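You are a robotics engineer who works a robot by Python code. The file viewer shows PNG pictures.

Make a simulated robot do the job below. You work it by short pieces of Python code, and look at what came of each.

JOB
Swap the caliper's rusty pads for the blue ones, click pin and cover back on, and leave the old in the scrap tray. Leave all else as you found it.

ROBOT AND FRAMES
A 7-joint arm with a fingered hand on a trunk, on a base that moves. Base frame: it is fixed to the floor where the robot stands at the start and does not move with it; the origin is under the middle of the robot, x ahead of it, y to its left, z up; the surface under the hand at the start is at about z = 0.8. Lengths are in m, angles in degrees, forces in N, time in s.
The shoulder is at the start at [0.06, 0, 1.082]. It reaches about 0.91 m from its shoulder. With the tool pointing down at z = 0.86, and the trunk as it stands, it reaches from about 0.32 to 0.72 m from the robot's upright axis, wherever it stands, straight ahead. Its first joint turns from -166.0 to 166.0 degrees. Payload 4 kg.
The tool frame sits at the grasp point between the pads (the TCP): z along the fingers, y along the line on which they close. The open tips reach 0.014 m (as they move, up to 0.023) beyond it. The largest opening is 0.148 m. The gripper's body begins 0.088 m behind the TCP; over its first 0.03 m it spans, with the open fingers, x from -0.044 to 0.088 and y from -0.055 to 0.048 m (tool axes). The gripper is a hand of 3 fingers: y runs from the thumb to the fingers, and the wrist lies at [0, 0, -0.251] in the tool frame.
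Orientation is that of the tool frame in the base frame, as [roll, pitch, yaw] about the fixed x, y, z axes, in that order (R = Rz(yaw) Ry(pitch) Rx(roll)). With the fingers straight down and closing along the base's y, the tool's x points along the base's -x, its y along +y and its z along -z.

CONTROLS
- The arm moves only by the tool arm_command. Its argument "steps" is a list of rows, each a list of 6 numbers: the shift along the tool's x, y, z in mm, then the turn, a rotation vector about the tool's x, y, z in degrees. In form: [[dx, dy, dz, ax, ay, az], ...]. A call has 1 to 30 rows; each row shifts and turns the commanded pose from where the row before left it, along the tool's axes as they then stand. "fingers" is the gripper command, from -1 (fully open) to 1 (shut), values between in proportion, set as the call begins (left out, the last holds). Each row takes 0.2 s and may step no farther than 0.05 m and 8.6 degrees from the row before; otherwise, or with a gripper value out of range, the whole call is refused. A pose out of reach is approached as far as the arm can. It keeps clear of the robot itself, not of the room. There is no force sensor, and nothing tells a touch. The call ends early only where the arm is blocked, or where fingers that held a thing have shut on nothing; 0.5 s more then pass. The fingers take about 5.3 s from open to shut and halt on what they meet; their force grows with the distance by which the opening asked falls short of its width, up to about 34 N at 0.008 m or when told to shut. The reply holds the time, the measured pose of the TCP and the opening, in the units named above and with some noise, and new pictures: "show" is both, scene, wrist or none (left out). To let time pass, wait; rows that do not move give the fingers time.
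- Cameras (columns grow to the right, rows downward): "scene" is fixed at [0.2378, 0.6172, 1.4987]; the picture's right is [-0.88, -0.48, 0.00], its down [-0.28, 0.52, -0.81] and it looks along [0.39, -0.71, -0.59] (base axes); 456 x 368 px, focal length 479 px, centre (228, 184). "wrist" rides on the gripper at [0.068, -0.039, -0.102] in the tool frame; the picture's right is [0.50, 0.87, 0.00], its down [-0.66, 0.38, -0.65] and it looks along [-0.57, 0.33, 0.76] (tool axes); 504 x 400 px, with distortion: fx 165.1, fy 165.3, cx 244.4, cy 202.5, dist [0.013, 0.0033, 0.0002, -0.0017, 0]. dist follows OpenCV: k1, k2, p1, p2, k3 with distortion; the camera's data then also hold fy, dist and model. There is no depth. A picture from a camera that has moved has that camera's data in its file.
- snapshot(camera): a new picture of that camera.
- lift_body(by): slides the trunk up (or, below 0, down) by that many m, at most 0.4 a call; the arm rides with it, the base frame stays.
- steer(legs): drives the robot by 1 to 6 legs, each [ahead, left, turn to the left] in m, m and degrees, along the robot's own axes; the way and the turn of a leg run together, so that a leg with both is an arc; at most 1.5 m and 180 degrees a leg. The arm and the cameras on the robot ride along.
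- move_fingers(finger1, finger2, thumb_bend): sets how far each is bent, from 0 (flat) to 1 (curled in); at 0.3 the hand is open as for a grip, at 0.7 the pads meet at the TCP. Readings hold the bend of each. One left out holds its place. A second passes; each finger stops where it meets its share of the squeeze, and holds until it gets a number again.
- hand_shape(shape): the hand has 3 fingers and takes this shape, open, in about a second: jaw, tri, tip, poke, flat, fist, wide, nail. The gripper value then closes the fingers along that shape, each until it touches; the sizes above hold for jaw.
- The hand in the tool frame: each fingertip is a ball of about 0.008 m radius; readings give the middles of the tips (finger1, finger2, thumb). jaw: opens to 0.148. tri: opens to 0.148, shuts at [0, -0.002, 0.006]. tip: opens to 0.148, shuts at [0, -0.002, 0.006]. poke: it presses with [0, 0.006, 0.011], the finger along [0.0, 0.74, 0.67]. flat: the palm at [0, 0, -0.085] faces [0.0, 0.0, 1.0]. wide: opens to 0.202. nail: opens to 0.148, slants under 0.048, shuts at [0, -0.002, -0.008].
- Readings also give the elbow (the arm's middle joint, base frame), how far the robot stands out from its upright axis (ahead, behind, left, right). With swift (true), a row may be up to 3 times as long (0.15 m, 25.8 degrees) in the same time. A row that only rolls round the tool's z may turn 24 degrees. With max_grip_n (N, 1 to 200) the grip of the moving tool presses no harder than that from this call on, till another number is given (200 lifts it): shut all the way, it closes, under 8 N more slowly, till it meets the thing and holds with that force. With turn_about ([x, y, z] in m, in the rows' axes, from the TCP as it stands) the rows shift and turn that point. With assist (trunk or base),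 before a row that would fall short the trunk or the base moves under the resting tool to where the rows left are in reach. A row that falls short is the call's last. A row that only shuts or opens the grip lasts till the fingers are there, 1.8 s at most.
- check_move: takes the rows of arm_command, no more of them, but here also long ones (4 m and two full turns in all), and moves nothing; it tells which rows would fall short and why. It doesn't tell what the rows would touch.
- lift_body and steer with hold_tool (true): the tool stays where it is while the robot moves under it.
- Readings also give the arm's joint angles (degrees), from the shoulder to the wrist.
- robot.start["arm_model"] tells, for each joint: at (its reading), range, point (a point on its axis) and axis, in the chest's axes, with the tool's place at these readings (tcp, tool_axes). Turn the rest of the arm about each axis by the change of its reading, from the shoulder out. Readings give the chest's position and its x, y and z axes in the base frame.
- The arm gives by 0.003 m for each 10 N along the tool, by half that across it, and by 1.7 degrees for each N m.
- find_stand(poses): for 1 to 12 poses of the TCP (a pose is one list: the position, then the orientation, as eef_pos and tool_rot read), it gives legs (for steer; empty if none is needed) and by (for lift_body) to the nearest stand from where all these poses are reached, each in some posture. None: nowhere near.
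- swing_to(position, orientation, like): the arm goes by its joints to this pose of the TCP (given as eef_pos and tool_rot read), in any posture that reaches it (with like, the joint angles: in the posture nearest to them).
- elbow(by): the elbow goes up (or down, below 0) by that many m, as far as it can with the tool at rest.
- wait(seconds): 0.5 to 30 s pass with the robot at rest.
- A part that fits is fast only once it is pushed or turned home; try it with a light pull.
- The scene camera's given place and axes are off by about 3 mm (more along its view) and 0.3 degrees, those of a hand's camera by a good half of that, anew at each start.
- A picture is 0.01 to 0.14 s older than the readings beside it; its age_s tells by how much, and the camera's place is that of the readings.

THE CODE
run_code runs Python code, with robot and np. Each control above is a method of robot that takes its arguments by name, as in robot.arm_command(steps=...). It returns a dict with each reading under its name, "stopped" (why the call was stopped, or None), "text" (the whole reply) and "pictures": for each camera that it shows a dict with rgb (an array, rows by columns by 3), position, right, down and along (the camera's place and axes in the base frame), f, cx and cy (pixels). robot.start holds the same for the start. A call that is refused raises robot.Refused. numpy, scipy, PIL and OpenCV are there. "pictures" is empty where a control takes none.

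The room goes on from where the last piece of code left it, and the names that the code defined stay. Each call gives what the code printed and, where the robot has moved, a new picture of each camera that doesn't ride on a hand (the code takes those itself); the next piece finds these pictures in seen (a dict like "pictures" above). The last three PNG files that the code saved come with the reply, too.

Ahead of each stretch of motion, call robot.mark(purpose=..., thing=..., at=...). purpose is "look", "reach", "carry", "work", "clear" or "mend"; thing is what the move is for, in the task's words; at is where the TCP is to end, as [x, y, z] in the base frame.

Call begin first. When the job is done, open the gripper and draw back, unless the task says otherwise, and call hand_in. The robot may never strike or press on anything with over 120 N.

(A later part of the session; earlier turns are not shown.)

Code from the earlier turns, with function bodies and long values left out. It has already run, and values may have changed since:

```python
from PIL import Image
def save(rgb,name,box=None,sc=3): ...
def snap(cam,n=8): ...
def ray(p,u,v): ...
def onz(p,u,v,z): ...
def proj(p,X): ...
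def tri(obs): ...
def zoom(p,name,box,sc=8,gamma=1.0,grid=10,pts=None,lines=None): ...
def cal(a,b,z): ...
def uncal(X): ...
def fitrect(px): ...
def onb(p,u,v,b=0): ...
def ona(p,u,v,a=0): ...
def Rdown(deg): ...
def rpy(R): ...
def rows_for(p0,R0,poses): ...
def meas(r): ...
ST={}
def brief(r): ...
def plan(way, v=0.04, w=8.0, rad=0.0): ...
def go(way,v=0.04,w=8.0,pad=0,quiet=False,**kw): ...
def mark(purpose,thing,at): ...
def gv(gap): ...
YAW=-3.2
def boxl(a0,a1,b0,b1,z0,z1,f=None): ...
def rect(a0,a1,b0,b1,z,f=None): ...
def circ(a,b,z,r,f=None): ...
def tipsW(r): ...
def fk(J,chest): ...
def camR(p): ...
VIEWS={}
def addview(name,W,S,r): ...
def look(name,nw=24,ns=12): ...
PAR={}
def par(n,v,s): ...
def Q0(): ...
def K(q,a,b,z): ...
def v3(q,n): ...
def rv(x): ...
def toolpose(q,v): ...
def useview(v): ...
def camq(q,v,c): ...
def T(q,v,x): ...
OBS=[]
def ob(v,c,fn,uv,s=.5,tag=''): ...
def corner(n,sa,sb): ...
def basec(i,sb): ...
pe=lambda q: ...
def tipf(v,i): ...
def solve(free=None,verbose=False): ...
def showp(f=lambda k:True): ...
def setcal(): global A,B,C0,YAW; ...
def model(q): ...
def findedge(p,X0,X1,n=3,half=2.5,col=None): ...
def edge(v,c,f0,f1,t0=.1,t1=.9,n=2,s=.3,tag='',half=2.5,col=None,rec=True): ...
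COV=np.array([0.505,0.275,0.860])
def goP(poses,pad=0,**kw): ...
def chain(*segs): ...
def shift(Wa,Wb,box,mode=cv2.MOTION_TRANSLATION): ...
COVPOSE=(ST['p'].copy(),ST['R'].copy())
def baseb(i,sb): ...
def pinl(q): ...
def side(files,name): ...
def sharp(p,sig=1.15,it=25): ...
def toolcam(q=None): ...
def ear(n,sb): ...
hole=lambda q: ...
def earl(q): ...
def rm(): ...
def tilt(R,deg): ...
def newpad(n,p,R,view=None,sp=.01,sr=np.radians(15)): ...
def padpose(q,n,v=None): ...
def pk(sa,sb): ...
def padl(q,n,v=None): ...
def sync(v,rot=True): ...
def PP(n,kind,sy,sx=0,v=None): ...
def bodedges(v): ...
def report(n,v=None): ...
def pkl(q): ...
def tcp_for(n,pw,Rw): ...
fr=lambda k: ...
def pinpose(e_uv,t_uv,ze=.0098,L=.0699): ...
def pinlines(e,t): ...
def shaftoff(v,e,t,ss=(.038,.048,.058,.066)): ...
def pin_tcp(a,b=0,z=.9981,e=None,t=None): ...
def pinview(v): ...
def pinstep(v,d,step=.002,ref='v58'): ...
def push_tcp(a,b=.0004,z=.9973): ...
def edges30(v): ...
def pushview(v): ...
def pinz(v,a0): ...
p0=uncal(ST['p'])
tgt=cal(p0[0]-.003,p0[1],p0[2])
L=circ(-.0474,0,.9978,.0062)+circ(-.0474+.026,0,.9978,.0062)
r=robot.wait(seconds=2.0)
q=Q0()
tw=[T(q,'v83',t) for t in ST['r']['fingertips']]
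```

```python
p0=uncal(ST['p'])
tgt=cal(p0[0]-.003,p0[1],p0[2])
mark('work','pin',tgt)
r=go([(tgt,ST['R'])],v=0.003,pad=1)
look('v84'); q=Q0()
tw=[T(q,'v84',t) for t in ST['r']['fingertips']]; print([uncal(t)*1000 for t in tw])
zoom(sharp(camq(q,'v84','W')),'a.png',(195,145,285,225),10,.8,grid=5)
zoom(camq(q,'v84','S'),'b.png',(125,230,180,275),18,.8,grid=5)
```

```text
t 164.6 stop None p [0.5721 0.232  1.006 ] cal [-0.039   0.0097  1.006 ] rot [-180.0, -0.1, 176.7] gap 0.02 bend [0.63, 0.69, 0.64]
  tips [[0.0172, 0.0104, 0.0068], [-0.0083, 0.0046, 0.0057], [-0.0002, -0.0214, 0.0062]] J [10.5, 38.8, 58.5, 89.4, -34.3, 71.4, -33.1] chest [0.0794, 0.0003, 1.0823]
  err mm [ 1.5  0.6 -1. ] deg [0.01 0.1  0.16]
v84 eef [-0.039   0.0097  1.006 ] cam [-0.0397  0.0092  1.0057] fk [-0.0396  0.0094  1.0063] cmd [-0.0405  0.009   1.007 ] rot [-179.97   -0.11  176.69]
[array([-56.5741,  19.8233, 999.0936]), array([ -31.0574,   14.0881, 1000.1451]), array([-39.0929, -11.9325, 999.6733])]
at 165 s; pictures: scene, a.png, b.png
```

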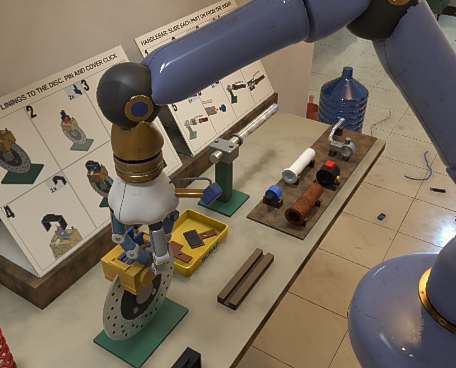

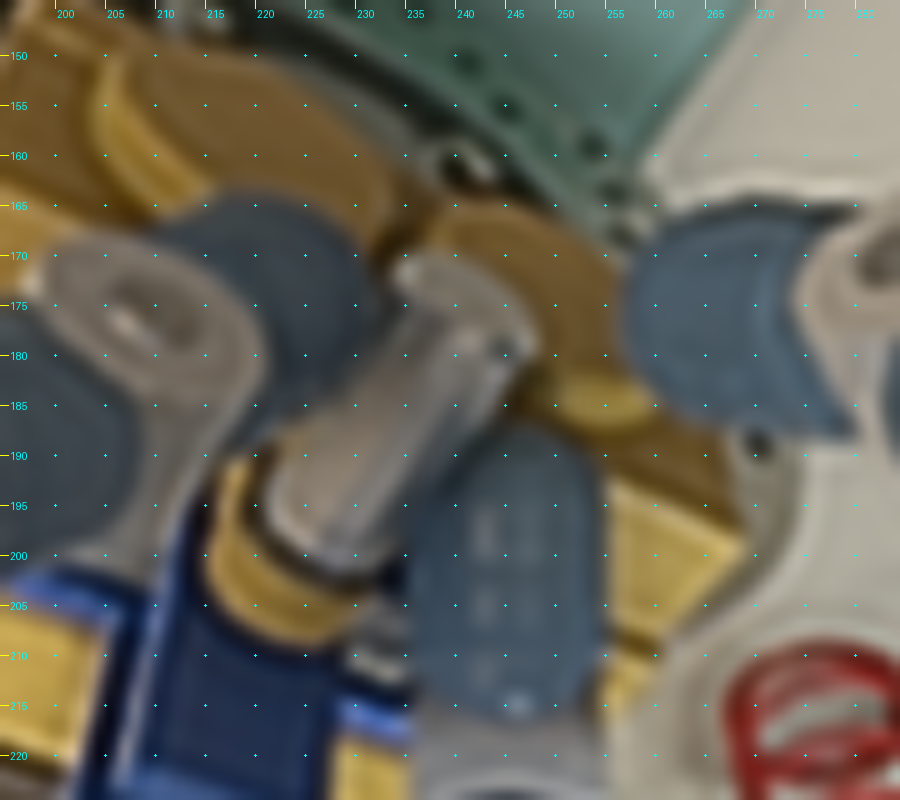

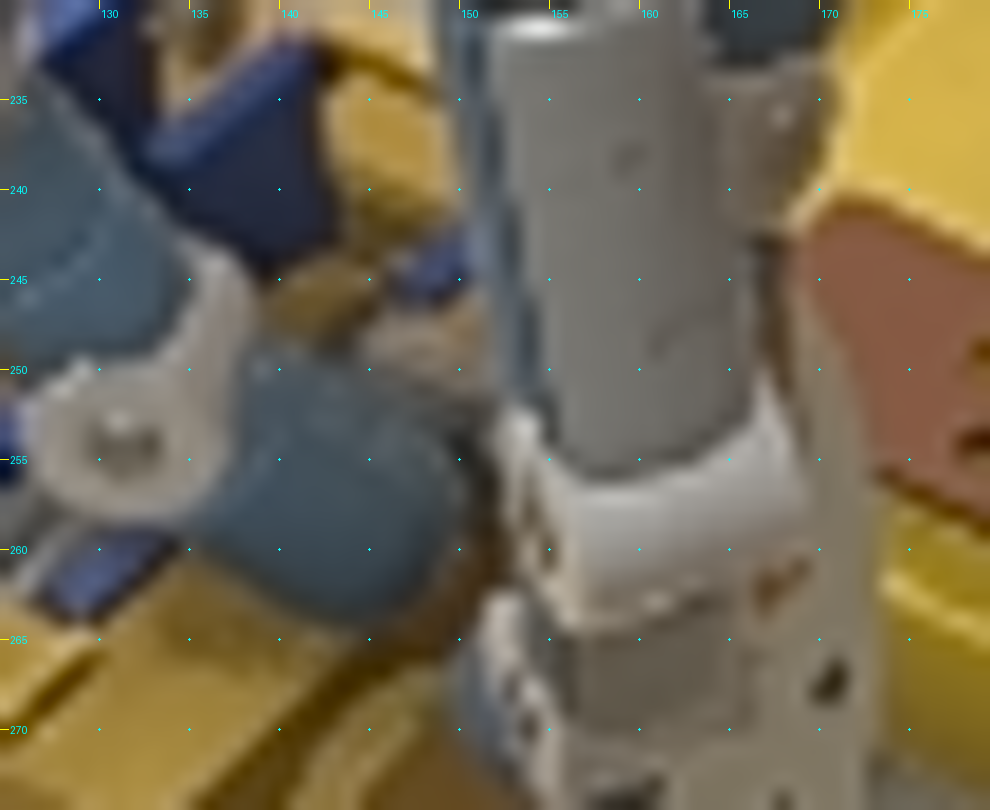

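```python
q=Q0()
print(COV); print(COVPOSE)
print({k:round(float(v),4) for k,v in q.items() if not k.startswith('v')})
for v,fn in (('v80','a.png'),('v84','b.png')):
    W=camq(q,v,'W'); u=proj(W,[[0.503,0.275,0.835]])[0]; print(u)
    u=u.astype(int)
    zoom(sharp(W),fn,(u[0]-45,u[1]-40,u[0]+45,u[1]+40),11,.6,grid=5)
zoom(camq(q,'v84','S'),'c.png',(155,330,215,368),16,.6,grid=5)
```

```text
[0.505 0.275 0.86 ]
(array([0.505, 0.275, 0.858]), array([[ 0.0582,  0.9983,  0.    ],
       [ 0.9983, -0.0582,  0.    ],
       [ 0.    ,  0.    , -1.    ]]))
{'sx': 0.001, 'srx': -0.0019, 'wx': 0.0011, 'wrx': 0.0003, 'sy': -0.0029, 'sry': 0.0054, 'wy': -0.0018, 'wry': 0.0017, 'sz': -0.0017, 'srz': -0.0027, 'wz': -0.0036, 'wrz': 0.0012, 'cx': 0.6105, 'cy': 0.2199, 'cyaw': -0.0603, 'cov_a': 0.0126, 'cov_b': 0.0358, 'cov_z': 1.028, 'rib_a': 0.0057, 'rib_b': 0.0147, 'rib_z': 1.0392, 'bod_a': 0.0316, 'bod_b': 0.0405, 'bod_z': 0.9866, 'ba0': -0.0404, 'ba1': 0.0598, 'bb': 0.07, 'bz': 0.8055, 'pin_a0': -0.0473, 'pin_z': 0.9976, 'tz': 0.8015, 'en_a': -0.0093, 'ef_a': 0.0094, 'en_b': -0.0003, 'ef_b': -0.0004, 'e_hb': 0.0087, 'e_z': 1.0228, 'hole_a': -0.0216, 'hole_z': 0.9983, 'p_t': 0.0043, 'p_l': 0.0045, 'p_w': 0.0257, 'p_d1': 0.0357, 'p_d2': 0.0648, 'p_lw': 0.0222, 'p_ld': 0.0036, 'N1_x': 0.5143, 'N1_rx': 0.0046, 'N1_y': 0.0751, 'N1_ry': 0.0056, 'N1_z': 0.8705, 'N1_rz': 0.0032, 'N2_x': 0.5089, 'N2_rx': -0.0006, 'N2_y': -0.0038, 'N2_ry': -0.0081, 'N2_z': 0.8703, 'N2_rz': 0.0091, 'pk_a': 0.0122, 'pk_b': 0.0269, 'p_ld2': 0.0015, 'H1_x': 0.001, 'H1_rx': -0.0122, 'H1_y': -0.0054, 'H1_ry': -0.0909, 'H1_z': -0.0013, 'H1_rz': -0.0012, 'H2_x': 0.0002, 'H2_rx': -0.001, 'H2_y': -0.0072, 'H2_ry': 0.0959, 'H2_z': -0.0013, 'H2_rz': -0.0206}
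[324.6467 117.0597]
[293.9057  95.2559]
at 165 s; pictures: a.png, b.png, c.png
```

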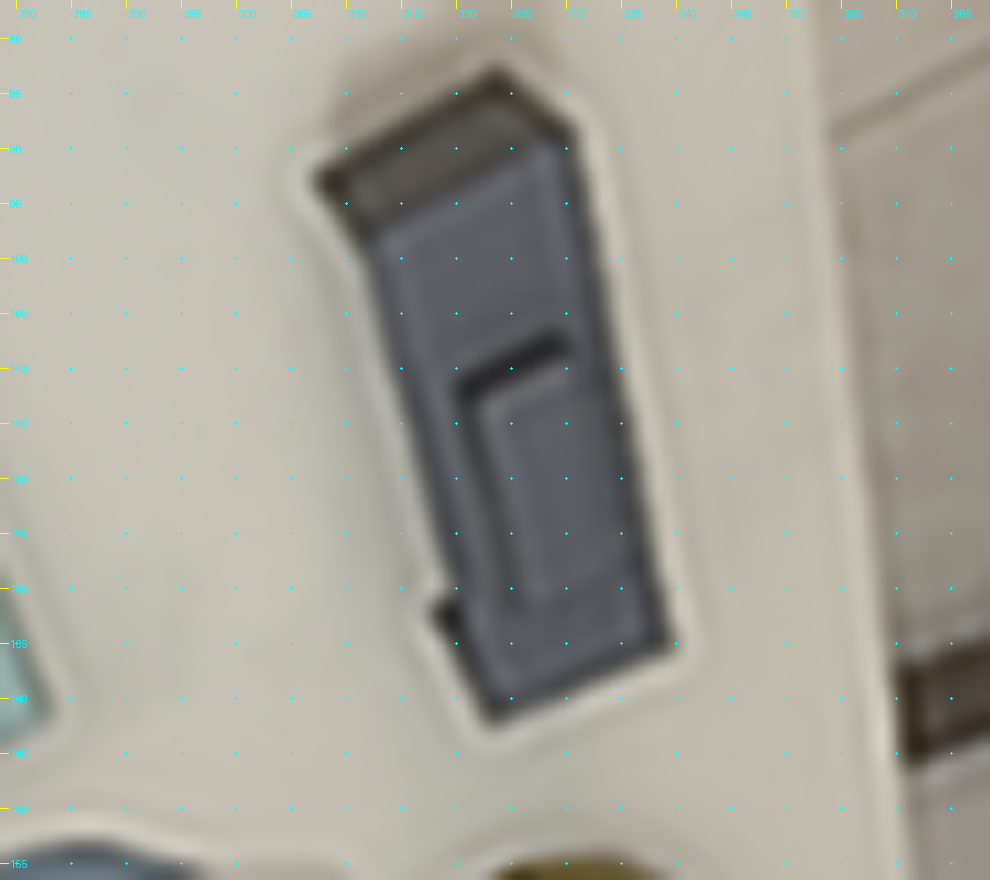

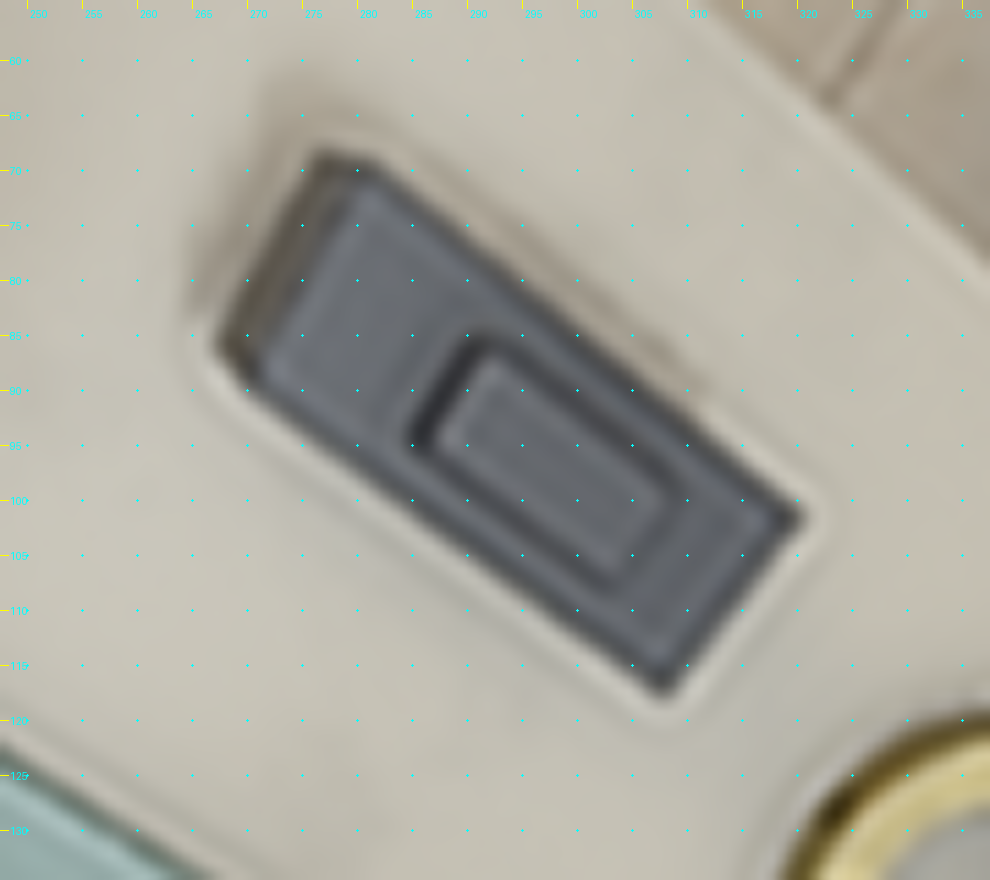

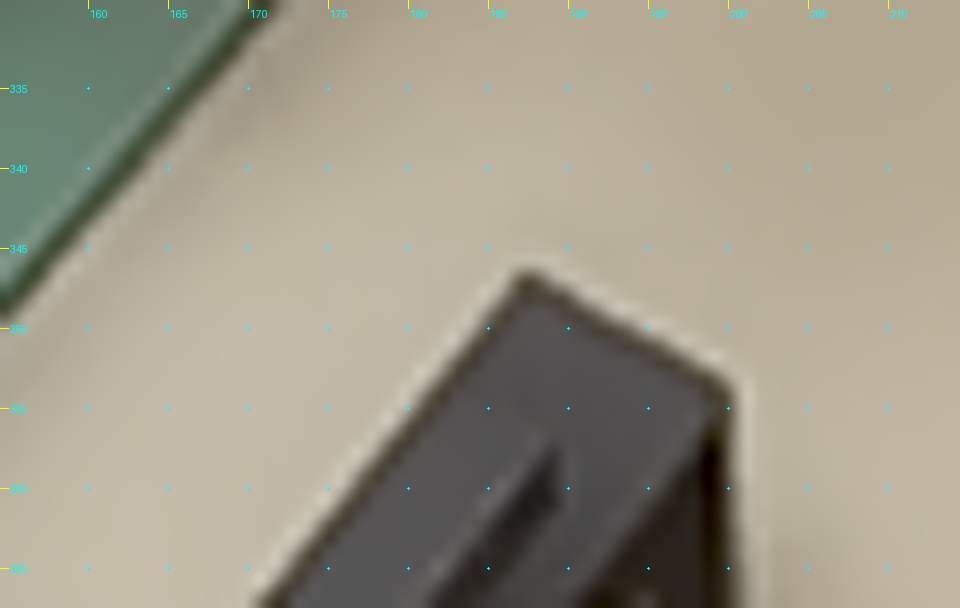

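```python
par('Cx',.503,.01); par('Cy',.275,.01); par('Cyaw',-.06,.2); par('Cz',.845,.005); par('cov_h',.044,.003)
def CB(q,a,b,d):  # d below top
    c,s=np.cos(q['Cyaw']),np.sin(q['Cyaw'])
    return np.array([q['Cx']+c*a-s*b,q['Cy']+s*a+c*b,q['Cz']-d])
ct=lambda sa,sb:(lambda q:CB(q,sa*q['cov_a'],sb*q['cov_b'],0))
cf=lambda sa,sb:(lambda q:CB(q,sa*q['cov_a'],sb*q['cov_b'],q['Cz']-q['tz']))
n0=len(OBS)
for v,c,f,uv in [('v80','W',ct(1,1),(311.8,98.5)),('v80','W',ct(-1,1),(331,88)),('v80','W',ct(-1,-1),(339.6,135.3)),('v80','W',ct(1,-1),(323,142.8)),('v80','W',cf(1,1),(306.8,92.5)),('v80','W',cf(-1,1),(323.6,82.3)),
  ('v84','W',ct(1,1),(269.8,89.7)),('v84','W',ct(-1,1),(281.2,69)),('v84','W',ct(-1,-1),(321,101.2)),('v84','W',ct(1,-1),(308,118.3)),('v84','W',cf(1,1),(266.8,86)),('v84','W',cf(-1,1),(276.5,68)),
  ('v84','S',ct(1,-1),(187.4,346.1)),('v84','S',ct(-1,-1),(200.2,353.3))]:
    ob(v,c,f,uv,.5,'covb')
solve(lambda k:k in('Cx','Cy','Cyaw','Cz')); q=Q0()
for k in('Cx','Cy','Cyaw','Cz'): print(k,PAR[k])
for v,c,fn,uv,s,tag in OBS[n0:]: print(v,c,np.round(proj(camq(q,v,c),fn(q))[0]-uv,2))
def covl(q,f): 
    L=rect(-q['cov_a'],q['cov_a'],-q['cov_b'],q['cov_b'],0,f)+rect(-q['rib_a'],q['rib_a'],-q['rib_b'],q['rib_b'],-.0112,f)+rect(-q['cov_a'],q['cov_a'],-q['cov_b'],q['cov_b'],q['cov_h'],f)
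    return L
for v in ('v5','v6','v7','v8'):
    p,R=toolpose(q,v); print(v,p,uncal(p),VIEWS[v]['r']['fingertips'] if 'r' in VIEWS[v] else VIEWS[v].keys())
zoom(sharp(camq(q,'v8','W')),'a.png',(170,110,330,270),6,.6,lines=covl(q,lambda a,b,d:CB(q,a,b,d)))
zoom(sharp(camq(q,'v6','W')),'b.png',(170,110,330,270),6,.6)
zoom(sharp(camq(q,'v5','W')),'c.png',(170,110,330,270),6,.6)
```

```text
cost 5493.9 n 687
Cx {'v': np.float64(0.48567418635405274), 'v0': 0.503, 's': 0.01, 'sd': np.float64(0.0005126642308608071)}
Cy {'v': np.float64(0.22352036053470054), 'v0': 0.275, 's': 0.01, 'sd': np.float64(0.0007847266044184357)}
Cyaw {'v': np.float64(-0.47914142261188525), 'v0': -0.06, 's': 0.2, 'sd': np.float64(0.018350392671540216)}
Cz {'v': np.float64(0.7998710112440988), 'v0': 0.845, 's': 0.005, 'sd': np.float64(0.0019232971228650786)}
v80 W [-3.63  0.29]
v80 W [-6.02  9.12]
v80 W [  -0.88 -105.17]
v80 W [  -5.52 -109.08]
v80 W [1.54 6.55]
v80 W [ 1.63 15.08]
v84 W [1.76 0.25]
v84 W [4.96 8.95]
v84 W [-60.21 -81.76]
v84 W [-63.3  -81.82]
v84 W [4.89 4.1 ]
v84 W [ 9.87 10.05]
v84 S [33.91 -1.45]
v84 S [29.47  2.26]
v5 [0.6158 0.2198 1.0607] [0.0054 0.0002 1.0607] [[0.0047, 0.0095, 0.0071], [-0.0051, 0.0085, 0.0071], [0.0003, -0.019, 0.0046]]
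v6 [0.5042 0.2748 0.8603] [-0.1094  0.0484  0.8603] [[0.0047, 0.0095, 0.0071], [-0.0051, 0.0085, 0.0071], [0.0003, -0.019, 0.0046]]
v7 [0.5044 0.2749 0.858 ] [-0.1092  0.0485  0.858 ] [[0.0047, 0.0095, 0.0071], [-0.0051, 0.0085, 0.0071], [0.0003, -0.019, 0.0046]]
v8 [0.5042 0.275  0.858 ] [-0.1094  0.0486  0.858 ] [[0.0241, 0.0145, 0.0065], [-0.0252, 0.0144, 0.0061], [0.0003, -0.0277, 0.0063]]
at 165 s; pictures: a.png, b.png, c.png
```

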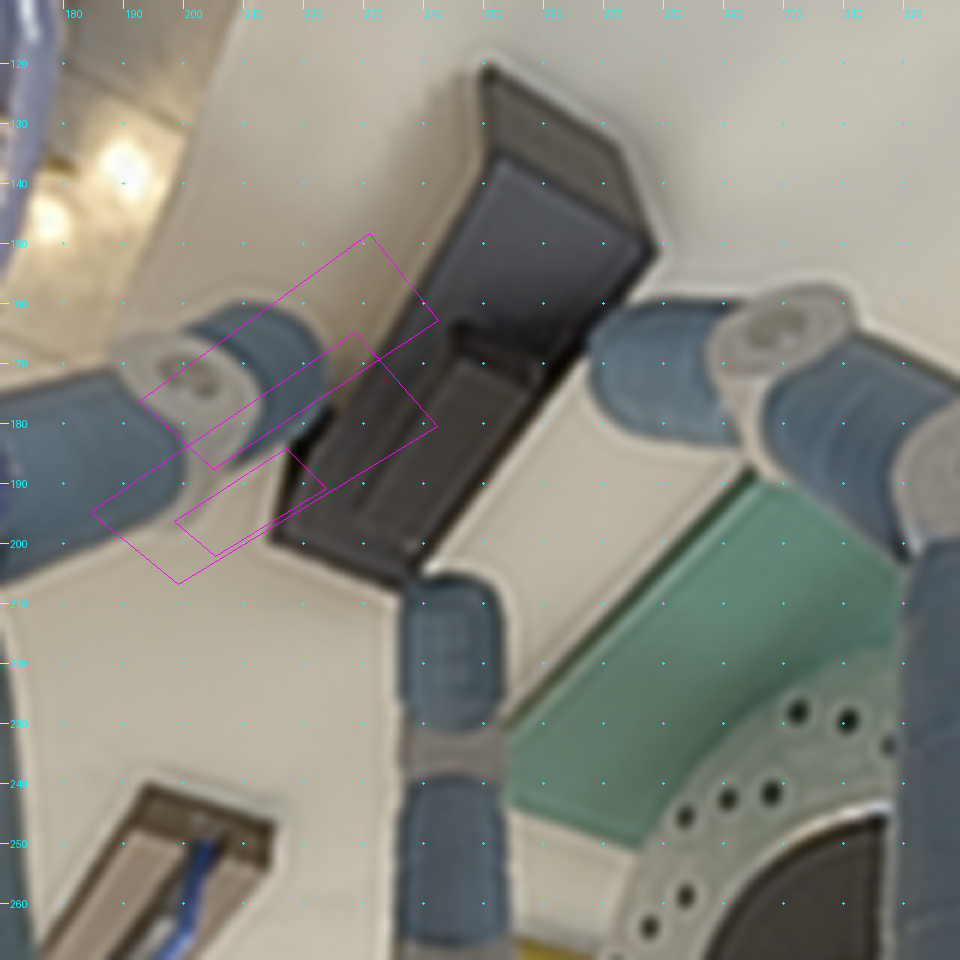

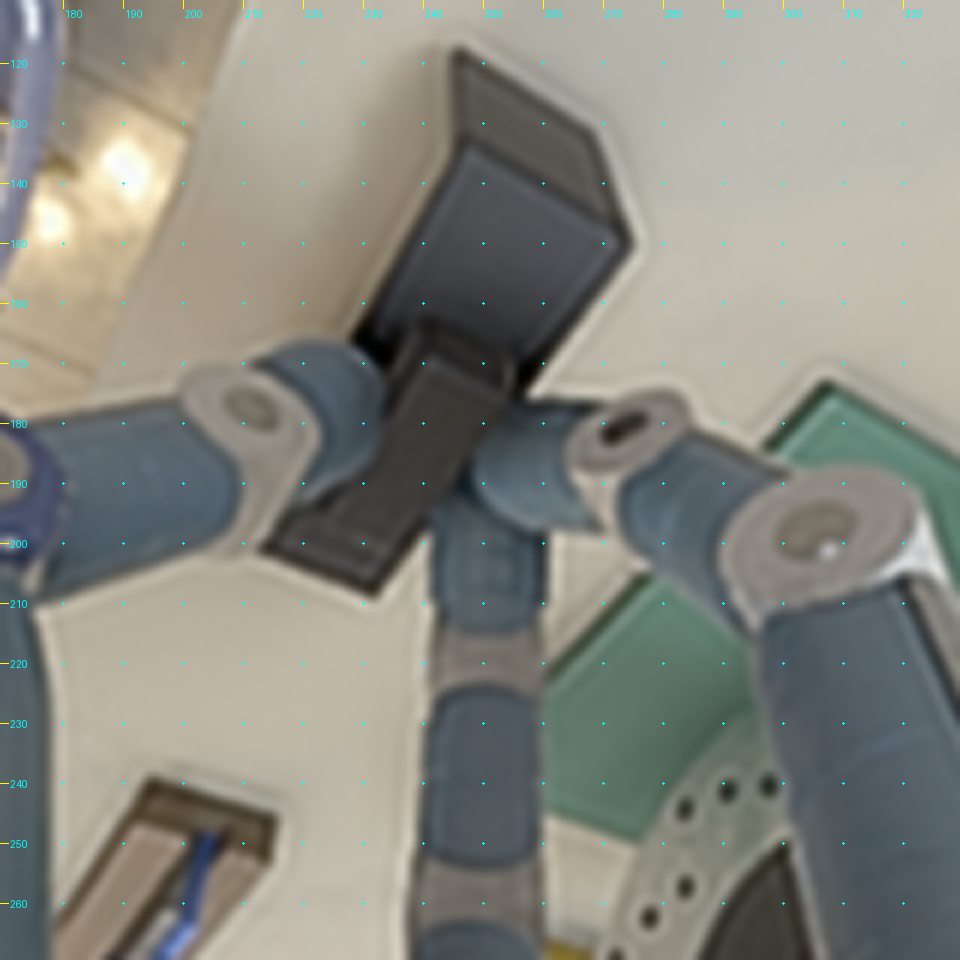

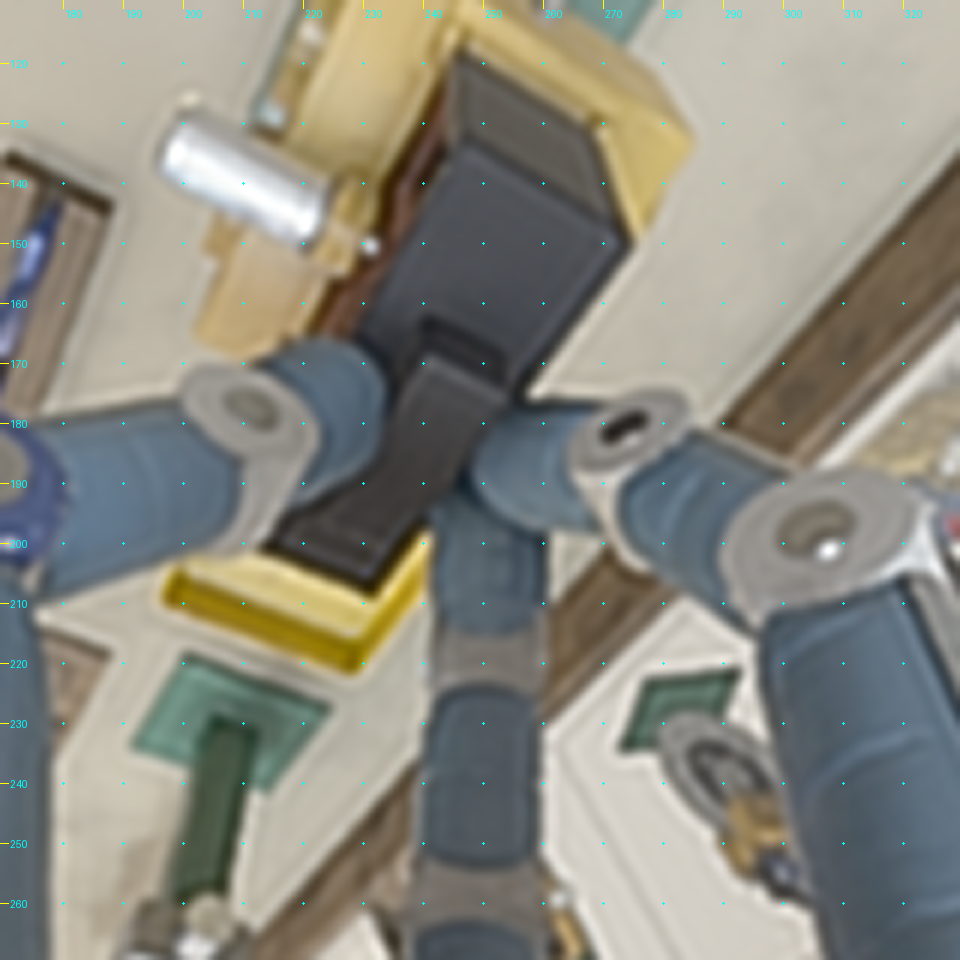

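```python
del OBS[n0:]
par('Cx',.503,.01); par('Cy',.275,.01); par('Cyaw',-.06,.2); par('Cz',.845,.005)
for v,c,f,uv in [('v80','W',ct(1,-1),(311.8,98.5)),('v80','W',ct(-1,-1),(331,88)),('v80','W',ct(-1,1),(339.6,135.3)),('v80','W',ct(1,1),(323,142.8)),('v80','W',cf(1,-1),(306.8,92.5)),('v80','W',cf(-1,-1),(323.6,82.3)),
  ('v84','W',ct(1,-1),(269.8,89.7)),('v84','W',ct(-1,-1),(281.2,69)),('v84','W',ct(-1,1),(321,101.2)),('v84','W',ct(1,1),(308,118.3)),('v84','W',cf(1,-1),(266.8,86)),('v84','W',cf(-1,-1),(276.5,68)),
  ('v84','S',ct(1,-1),(187.4,346.1)),('v84','S',ct(-1,-1),(200.2,353.3)),
  ('v8','W',ct(1,1),(279.4,151)),('v8','W',ct(-1,1),(251.6,134.5)),('v8','W',ct(-1,-1),(213.7,200)),('v8','W',cf(-1,1),(249.4,119.2)),('v8','W',cf(1,1),(272.7,133.2))]:
    ob(v,c,f,uv,.5,'covb')
solve(lambda k:k in('Cx','Cy','Cyaw','Cz') or k.startswith('v8_') or k.startswith('v84')); q=Q0()
print([k for k in PAR if k.startswith('v8')][:14])
for k in('Cx','Cy','Cyaw','Cz'): print(k,PAR[k])
for v,c,fn,uv,s,tag in OBS[n0:]: print(v,c,np.round(proj(camq(q,v,c),fn(q))[0]-uv,2))
zoom(sharp(camq(q,'v8','W')),'a.png',(195,110,295,220),9,.6,lines=covl(q,lambda a,b,d:CB(q,a,b,d)))
zoom(sharp(camq(q,'v4','W')),'b.png',(195,110,295,220),9,.6,lines=model(q))
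zoom(sharp(camq(q,'v3','W')),'c.png',(195,110,295,220),9,.6,lines=model(q))
for v in ('v2','v3','v4'):
    p,R=toolpose(q,v); print(v,p,uncal(p),VIEWS[v]['r']['fingertips'])
```

```text
cost 344.3 n 697
['v80_x', 'v80_rx', 'v80_y', 'v80_ry', 'v80_z', 'v80_rz', 'v84_x', 'v84_rx', 'v84_y', 'v84_ry', 'v84_z', 'v84_rz', 'v8_x', 'v8_rx']
Cx {'v': np.float64(0.5016826803933249), 'v0': 0.503, 's': 0.01, 'sd': np.float64(0.00022441688222631624)}
Cy {'v': np.float64(0.27586371925653164), 'v0': 0.275, 's': 0.01, 'sd': np.float64(0.00022348324004140403)}
Cyaw {'v': np.float64(-0.05143556249564291), 'v0': -0.06, 's': 0.2, 'sd': np.float64(0.004130390000455347)}
Cz {'v': np.float64(0.8405569793847013), 'v0': 0.845, 's': 0.005, 'sd': np.float64(0.00047428524132040156)}
v80 W [-0.65  0.18]
v80 W [-0.17 -0.36]
v80 W [0.78 0.37]
v80 W [0.3  0.22]
v80 W [-0.03 -0.16]
v80 W [ 0.45 -0.05]
v84 W [-0.32  0.08]
v84 W [-0.23 -0.26]
v84 W [ 0.33 -0.08]
v84 W [ 0.52 -0.08]
v84 W [-0.27  0.25]
v84 W [-0.06 -0.43]
v84 S [-0.31  0.05]
v84 S [0.05 0.18]
v8 W [-0.01 -0.19]
v8 W [ 0.13 -0.22]
v8 W [-0.22  0.01]
v8 W [0.78 0.3 ]
v8 W [0.07 0.55]
v2 [0.6163 0.2229 1.0799] [0.0057 0.0033 1.0799] [[0.0306, 0.0173, 0.0055], [-0.03, 0.0172, 0.0059], [0.0002, -0.0357, 0.0057]]
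v3 [0.6156 0.2191 1.0415] [ 0.0052 -0.0005  1.0415] [[0.0255, 0.016, 0.0062], [-0.0246, 0.0149, 0.0059], [-0.0002, -0.0304, 0.0064]]
v4 [0.6176 0.2187 1.0424] [ 0.0072 -0.0009  1.0424] [[0.005, 0.0102, 0.0074], [-0.0051, 0.0085, 0.0071], [0.0003, -0.019, 0.0046]]
at 165 s; pictures: a.png, b.png, c.png
```

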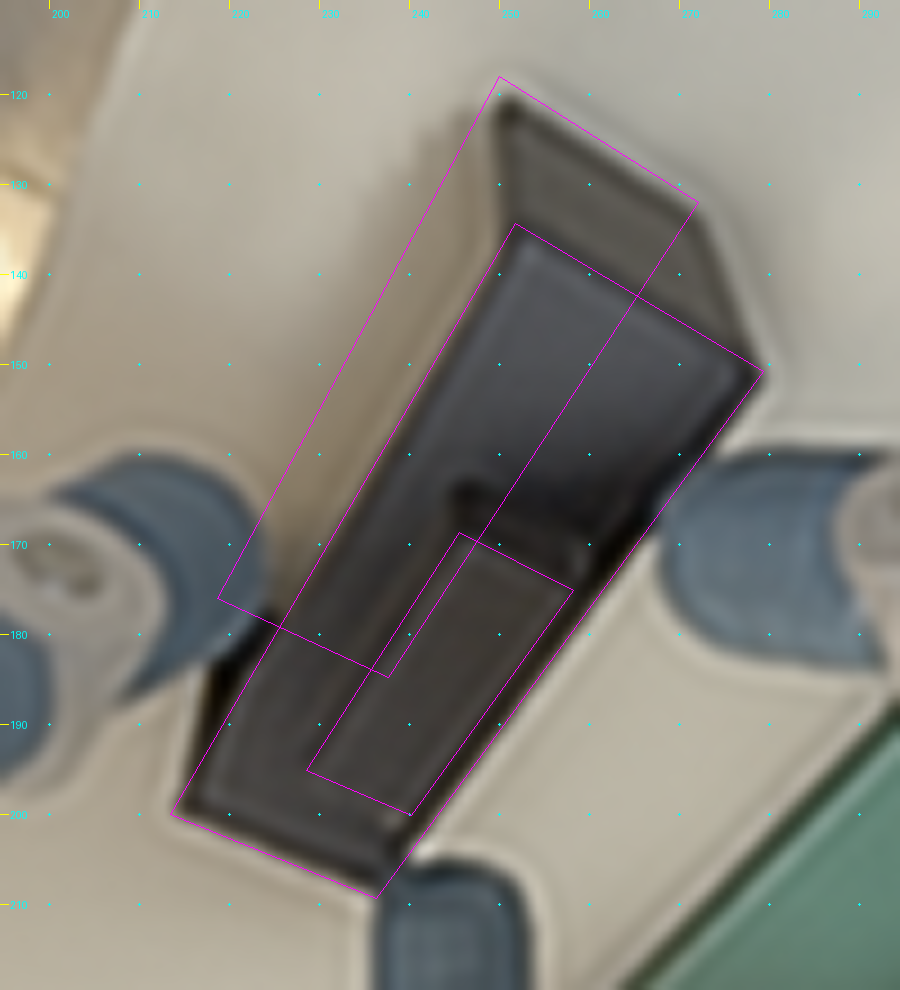

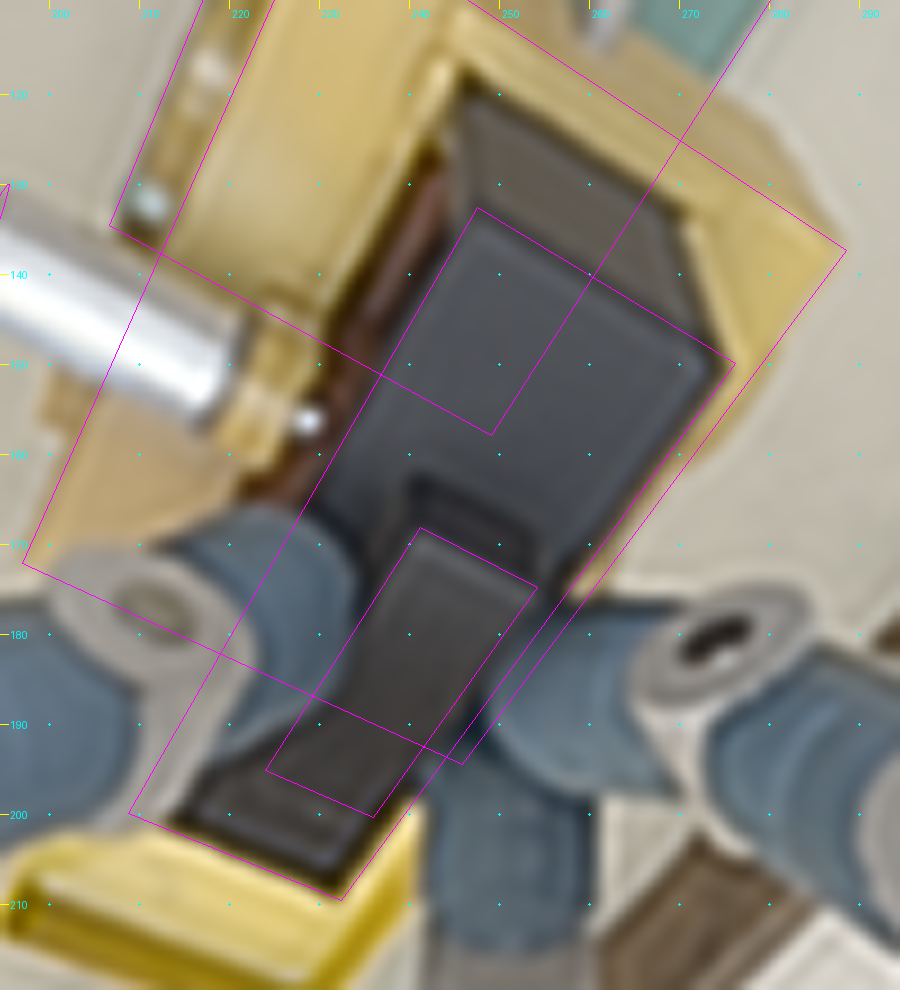

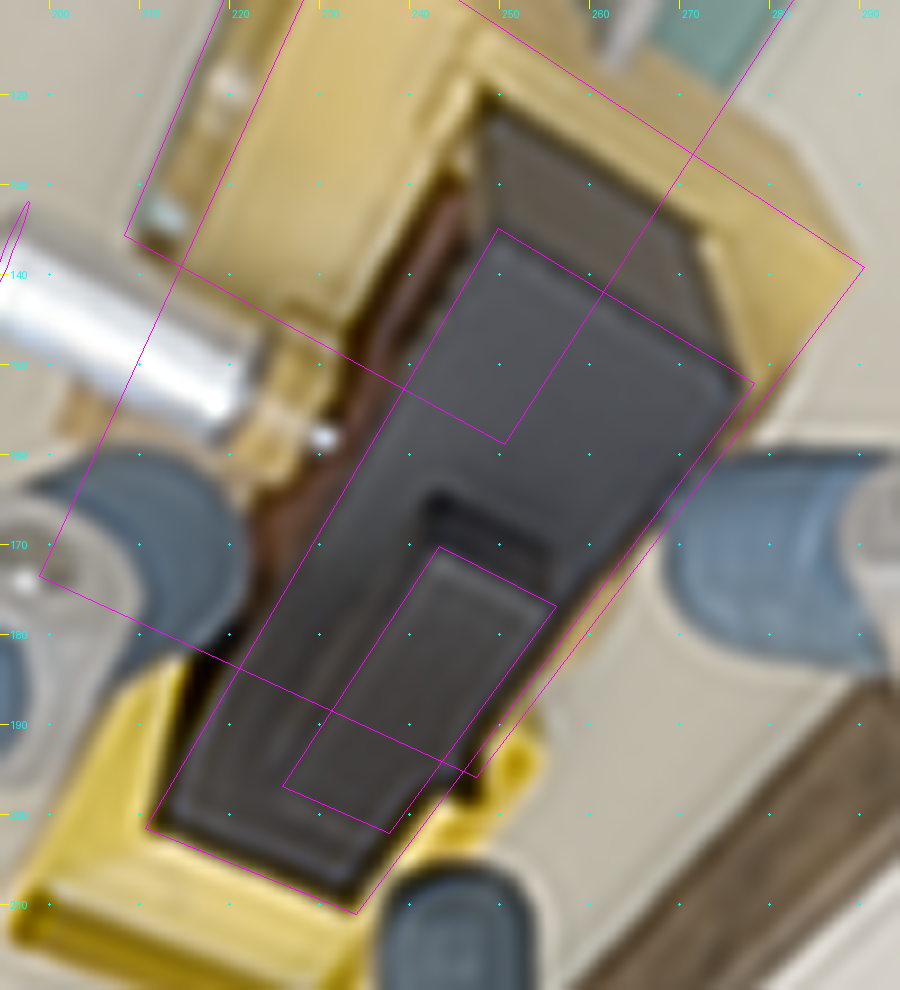

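```python
q=Q0(); CY=np.degrees(q['Cyaw']); RC=Rdown(CY-90)
G=CB(q,.0062,0,0); G[2]=0.855
mark('clear','pin',cal(-0.062,0.016,1.016))
r=robot.move_fingers(finger1=0.56,finger2=0.56,thumb_bend=0.56); brief(r)
way=[(cal(-0.064,0.015,1.016),Rdown(YAW-8)),(cal(-0.100,0.045,1.005),Rdown(YAW-48)),(cal(-0.108,0.049,0.95),Rdown(YAW-85)),(G+[0,0,.022],RC)]
P=chain((way[:1],.05),(way[1:],.09,9.0))
print(len(P),G)
def dpin(x):
    u=uncal(x); a=np.clip(u[0],-.0474,0); return np.linalg.norm(u-[a,0,.998])
for p,R in P:
    print(np.round(uncal(p)*1000), [round(dpin(p+R@np.array(t))*1000) for t in r['fingertips']])
print(np.round(rows_for(ST['p'],ST['R'],P),1))
```

```text
t 165.9 stop None p [0.5717 0.2319 1.006 ] cal [-0.0394  0.0096  1.006 ] rot [179.9, -0.1, 176.6] gap 0.0296 bend [0.61, 0.67, 0.6]
  tips [[0.021, 0.0122, 0.0069], [-0.0126, 0.0068, 0.0055], [0.0, -0.0273, 0.0058]] J [10.5, 38.8, 58.5, 89.5, -34.2, 71.4, -33.0] chest [0.0792, 0.0003, 1.0823]
  err mm [ 1.1  0.5 -1. ] deg [0.11 0.09 0.06]
12 [0.5079 0.2755 0.855 ]
[ -64.   15. 1016.] [48, 24, 27]
[ -68.   18. 1015.] [53, 26, 30]
[ -75.   24. 1013.] [62, 31, 39]
[ -83.   31. 1010.] [71, 38, 50]
[ -91.   37. 1008.] [80, 46, 62]
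[ -98.   43. 1006.] [88, 54, 75]
[-101.   46.  995.] [90, 58, 82]
[-103.   47.  983.] [92, 62, 89]
[-105.   48.  970.] [95, 69, 98]
[-107.   48.  958.] [100, 78, 107]
[-107.   49.  919.] [121, 106, 130]
[-106.   49.  877.] [153, 141, 161]
[[23.5  6.  -9.   0.   0.   8. ]
 [ 4.3  2.6  1.2  0.   0.   4.3]
 [ 8.6  4.5  2.3  0.   0.   8.3]
 [ 9.4  3.3  2.3  0.   0.   8.5]
 [ 9.8  1.9  2.3  0.   0.   8.5]
 [ 9.7  0.4  2.3  0.   0.   8.3]
 [ 3.8 -0.8 10.2  0.   0.   8.5]
 [ 1.8 -0.9 12.3  0.   0.   8.3]
 [ 1.7 -1.2 12.7  0.   0.   8.5]
 [ 1.5 -1.5 12.7  0.   0.   8.5]
 [ 0.7 -0.  38.6  0.   0.   7.1]
 [ 0.1  1.3 42.   0.   0.   2.6]]
at 166 s; pictures: scene
```

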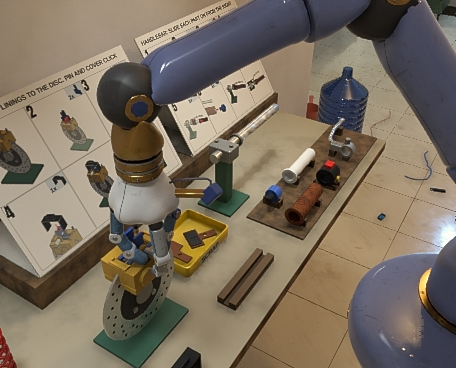

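```python
mark('reach','cover',G)
way=[(cal(-0.046,0.0105,1.011),Rdown(YAW-1)),(cal(-0.064,0.016,1.016),Rdown(YAW-10)),(cal(-0.100,0.045,1.005),Rdown(YAW-42)),(cal(-0.108,0.049,0.95),Rdown(YAW-70)),(G+[0,0,.022],RC)]
P=plan(way,.022,7.5); print(len(P))
r=goP([(ST['p'],ST['R'])]+P,pad=1,max_grip_n=200)
look('v85'); q=Q0()
tw=[T(q,'v85',t) for t in ST['r']['fingertips']]
zoom(sharp(camq(q,'v85','W')),'a.png',(195,100,295,210),9,.6,lines=covl(q,lambda a,b,d:CB(q,a,b,d)),pts=tw,grid=5)
zoom(camq(q,'v85','S'),'b.png',(95,205,185,285),11,.8,grid=5,lines=circ(-.0474,0,.9978,.0062))
zoom(camq(q,'v8','S'),'c.png',(95,205,185,285),11,.8,grid=5,lines=circ(-.0474,0,.9978,.0062))
```

```text
14
t 169.7 stop None p [0.5081 0.2743 0.877 ] cal [-0.1055  0.0481  0.877 ] rot [179.7, -0.1, 87.0] gap 0.0443 bend [0.56, 0.56, 0.56]
  tips [[0.0284, 0.0182, 0.0057], [-0.0293, 0.0162, 0.0061], [-0.001, -0.0339, 0.006]] J [-12.3, 37.5, 32.1, 104.6, -27.2, 45.5, 61.4] chest [0.0791, 0.0003, 1.0821]
  err mm [ 0.2 -1.2  0. ] deg [ 0.08 -0.3  -0.05]
v85 eef [-0.1055  0.0481  0.877 ] cam [-0.1041  0.0476  0.8767] fk [-0.1049  0.049   0.8761] cmd [-0.1058  0.0493  0.877 ] rot [179.73  -0.06  87.01]
at 170 s; pictures: scene, a.png, b.png, c.png
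```

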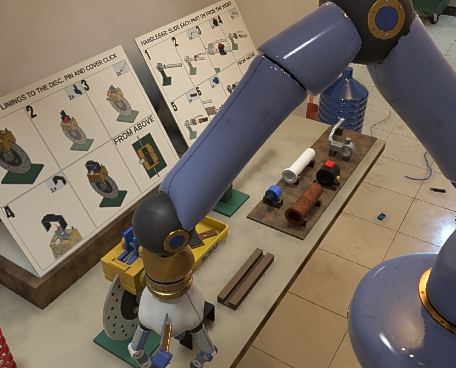

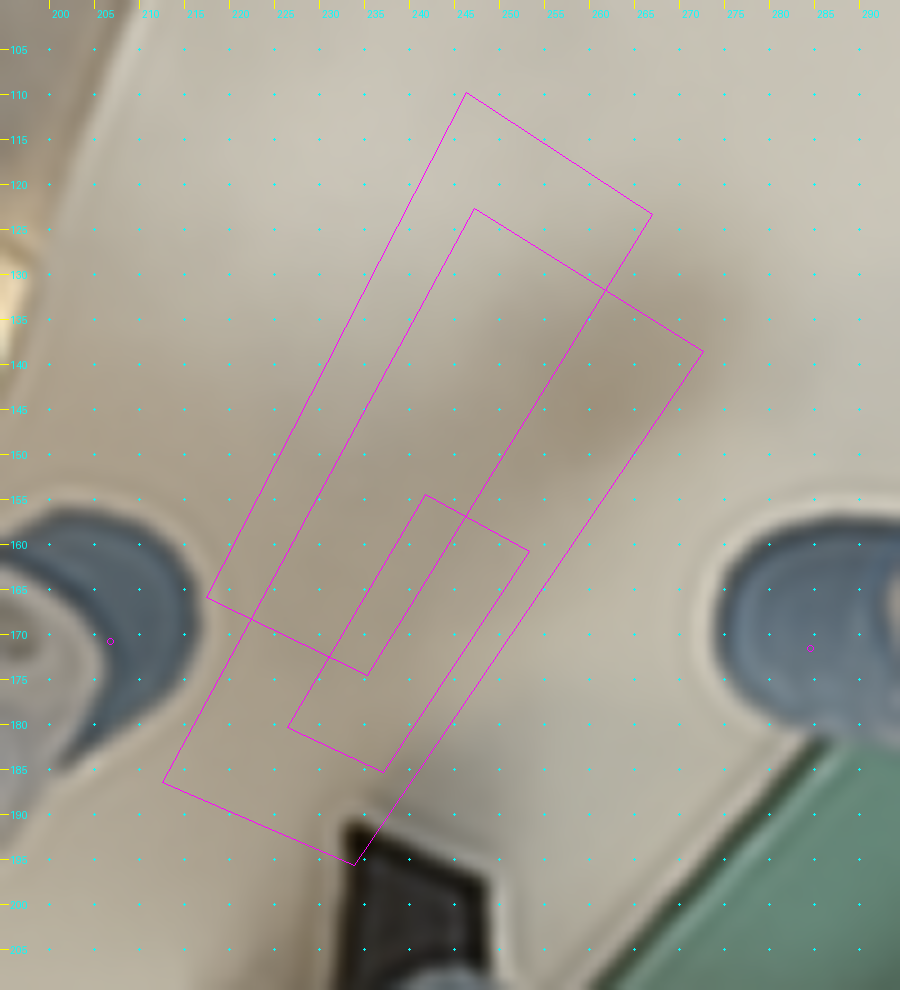

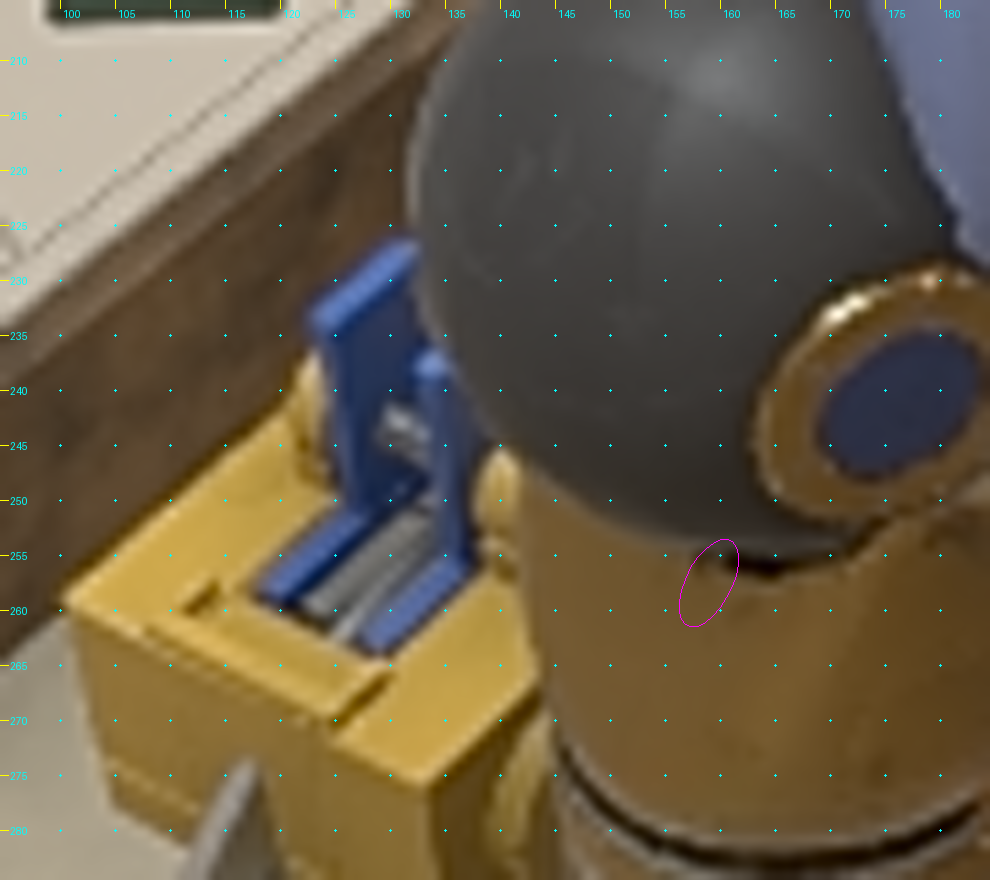

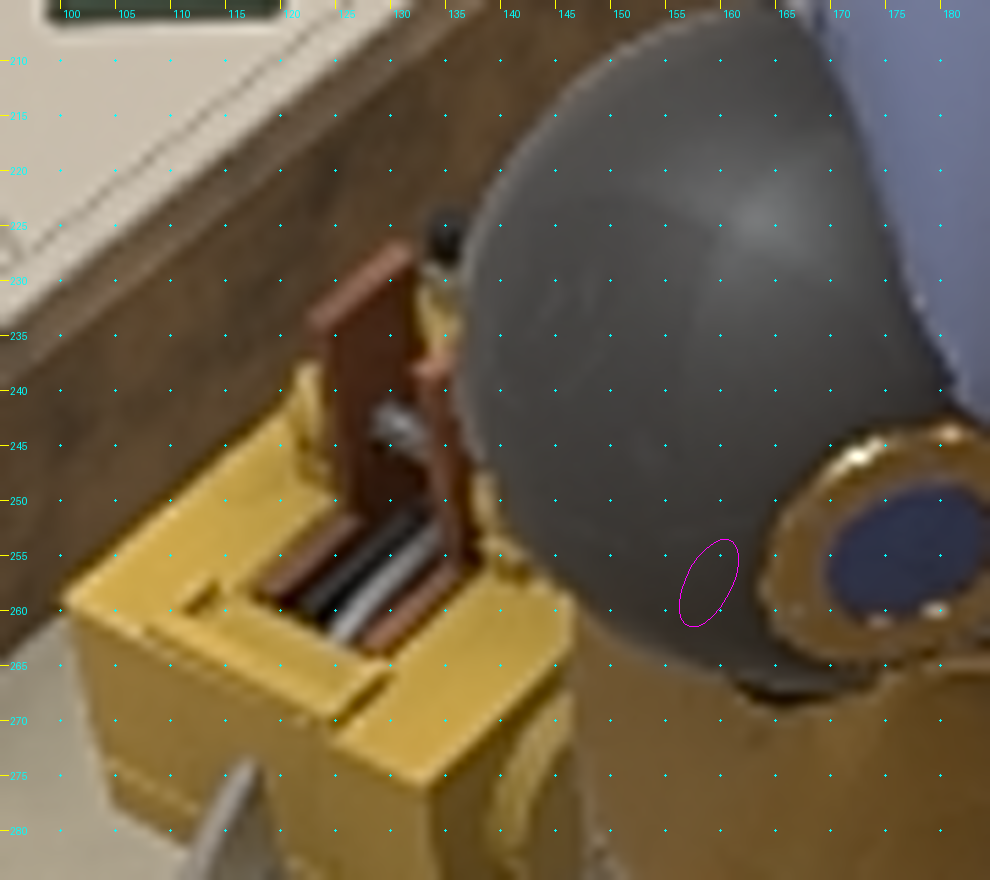

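```python
q=Q0()
Image.fromarray(np.clip(camq(q,'v85','W')['rgb'],0,255).astype(np.uint8)).resize((1008,800),Image.BICUBIC).save('a.png')
zoom(sharp(camq(q,'v85','W')),'b.png',(185,165,285,265),10,.6,grid=5)
zoom(camq(q,'v85','S'),'c.png',(130,270,240,368),9,.7,grid=10)
for p,R in P: print(np.round(p,4))
print(r['text'])
```

```text
[0.5627 0.2341 1.0117]
[0.5483 0.2395 1.0158]
[0.5401 0.2465 1.0136]
[0.5321 0.2538 1.011 ]
[0.5242 0.2611 1.0085]
[0.5164 0.2682 1.006 ]
[0.5121 0.2716 0.9958]
[0.51   0.2728 0.9812]
[0.508  0.274  0.9669]
[0.5059 0.2752 0.9522]
[0.5062 0.2754 0.9313]
[0.5069 0.2755 0.9099]
[0.5075 0.2755 0.888 ]
[0.5079 0.2755 0.877 ]
t: 169.7
eef_pos: [0.5081, 0.2743, 0.877]
tool_rot: [179.7, -0.1, 87.0]
finger_gap: 0.0443
shape: fingers
bend: [0.56, 0.56, 0.56]
fingertips: [[0.0284, 0.0182, 0.0057], [-0.0293, 0.0162, 0.0061], [-0.001, -0.0339, 0.006]]
joint angles: [-12.3, 37.5, 32.1, 104.6, -27.2, 45.5, 61.4]
elbow: [0.3594, 0.0719, 1.3309]
joints allow a turn about the tool's z of: [180.0, -260.0]
trunk travel left (down, up): [-0.517, 0.073]
robot x, y, heading: [0.0814, 0.001, 0.1]
stands out: [0.482, 0.324, 0.372, 0.261]
chest position: [0.0791, 0.0003, 1.0821]
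chest axes: [[1.0, 0.0, -0.0001], [0.0, 1.0, -0.0001], [0.0001, 0.0001, 1.0]]
at 170 s; pictures: a.png, b.png, c.png
```

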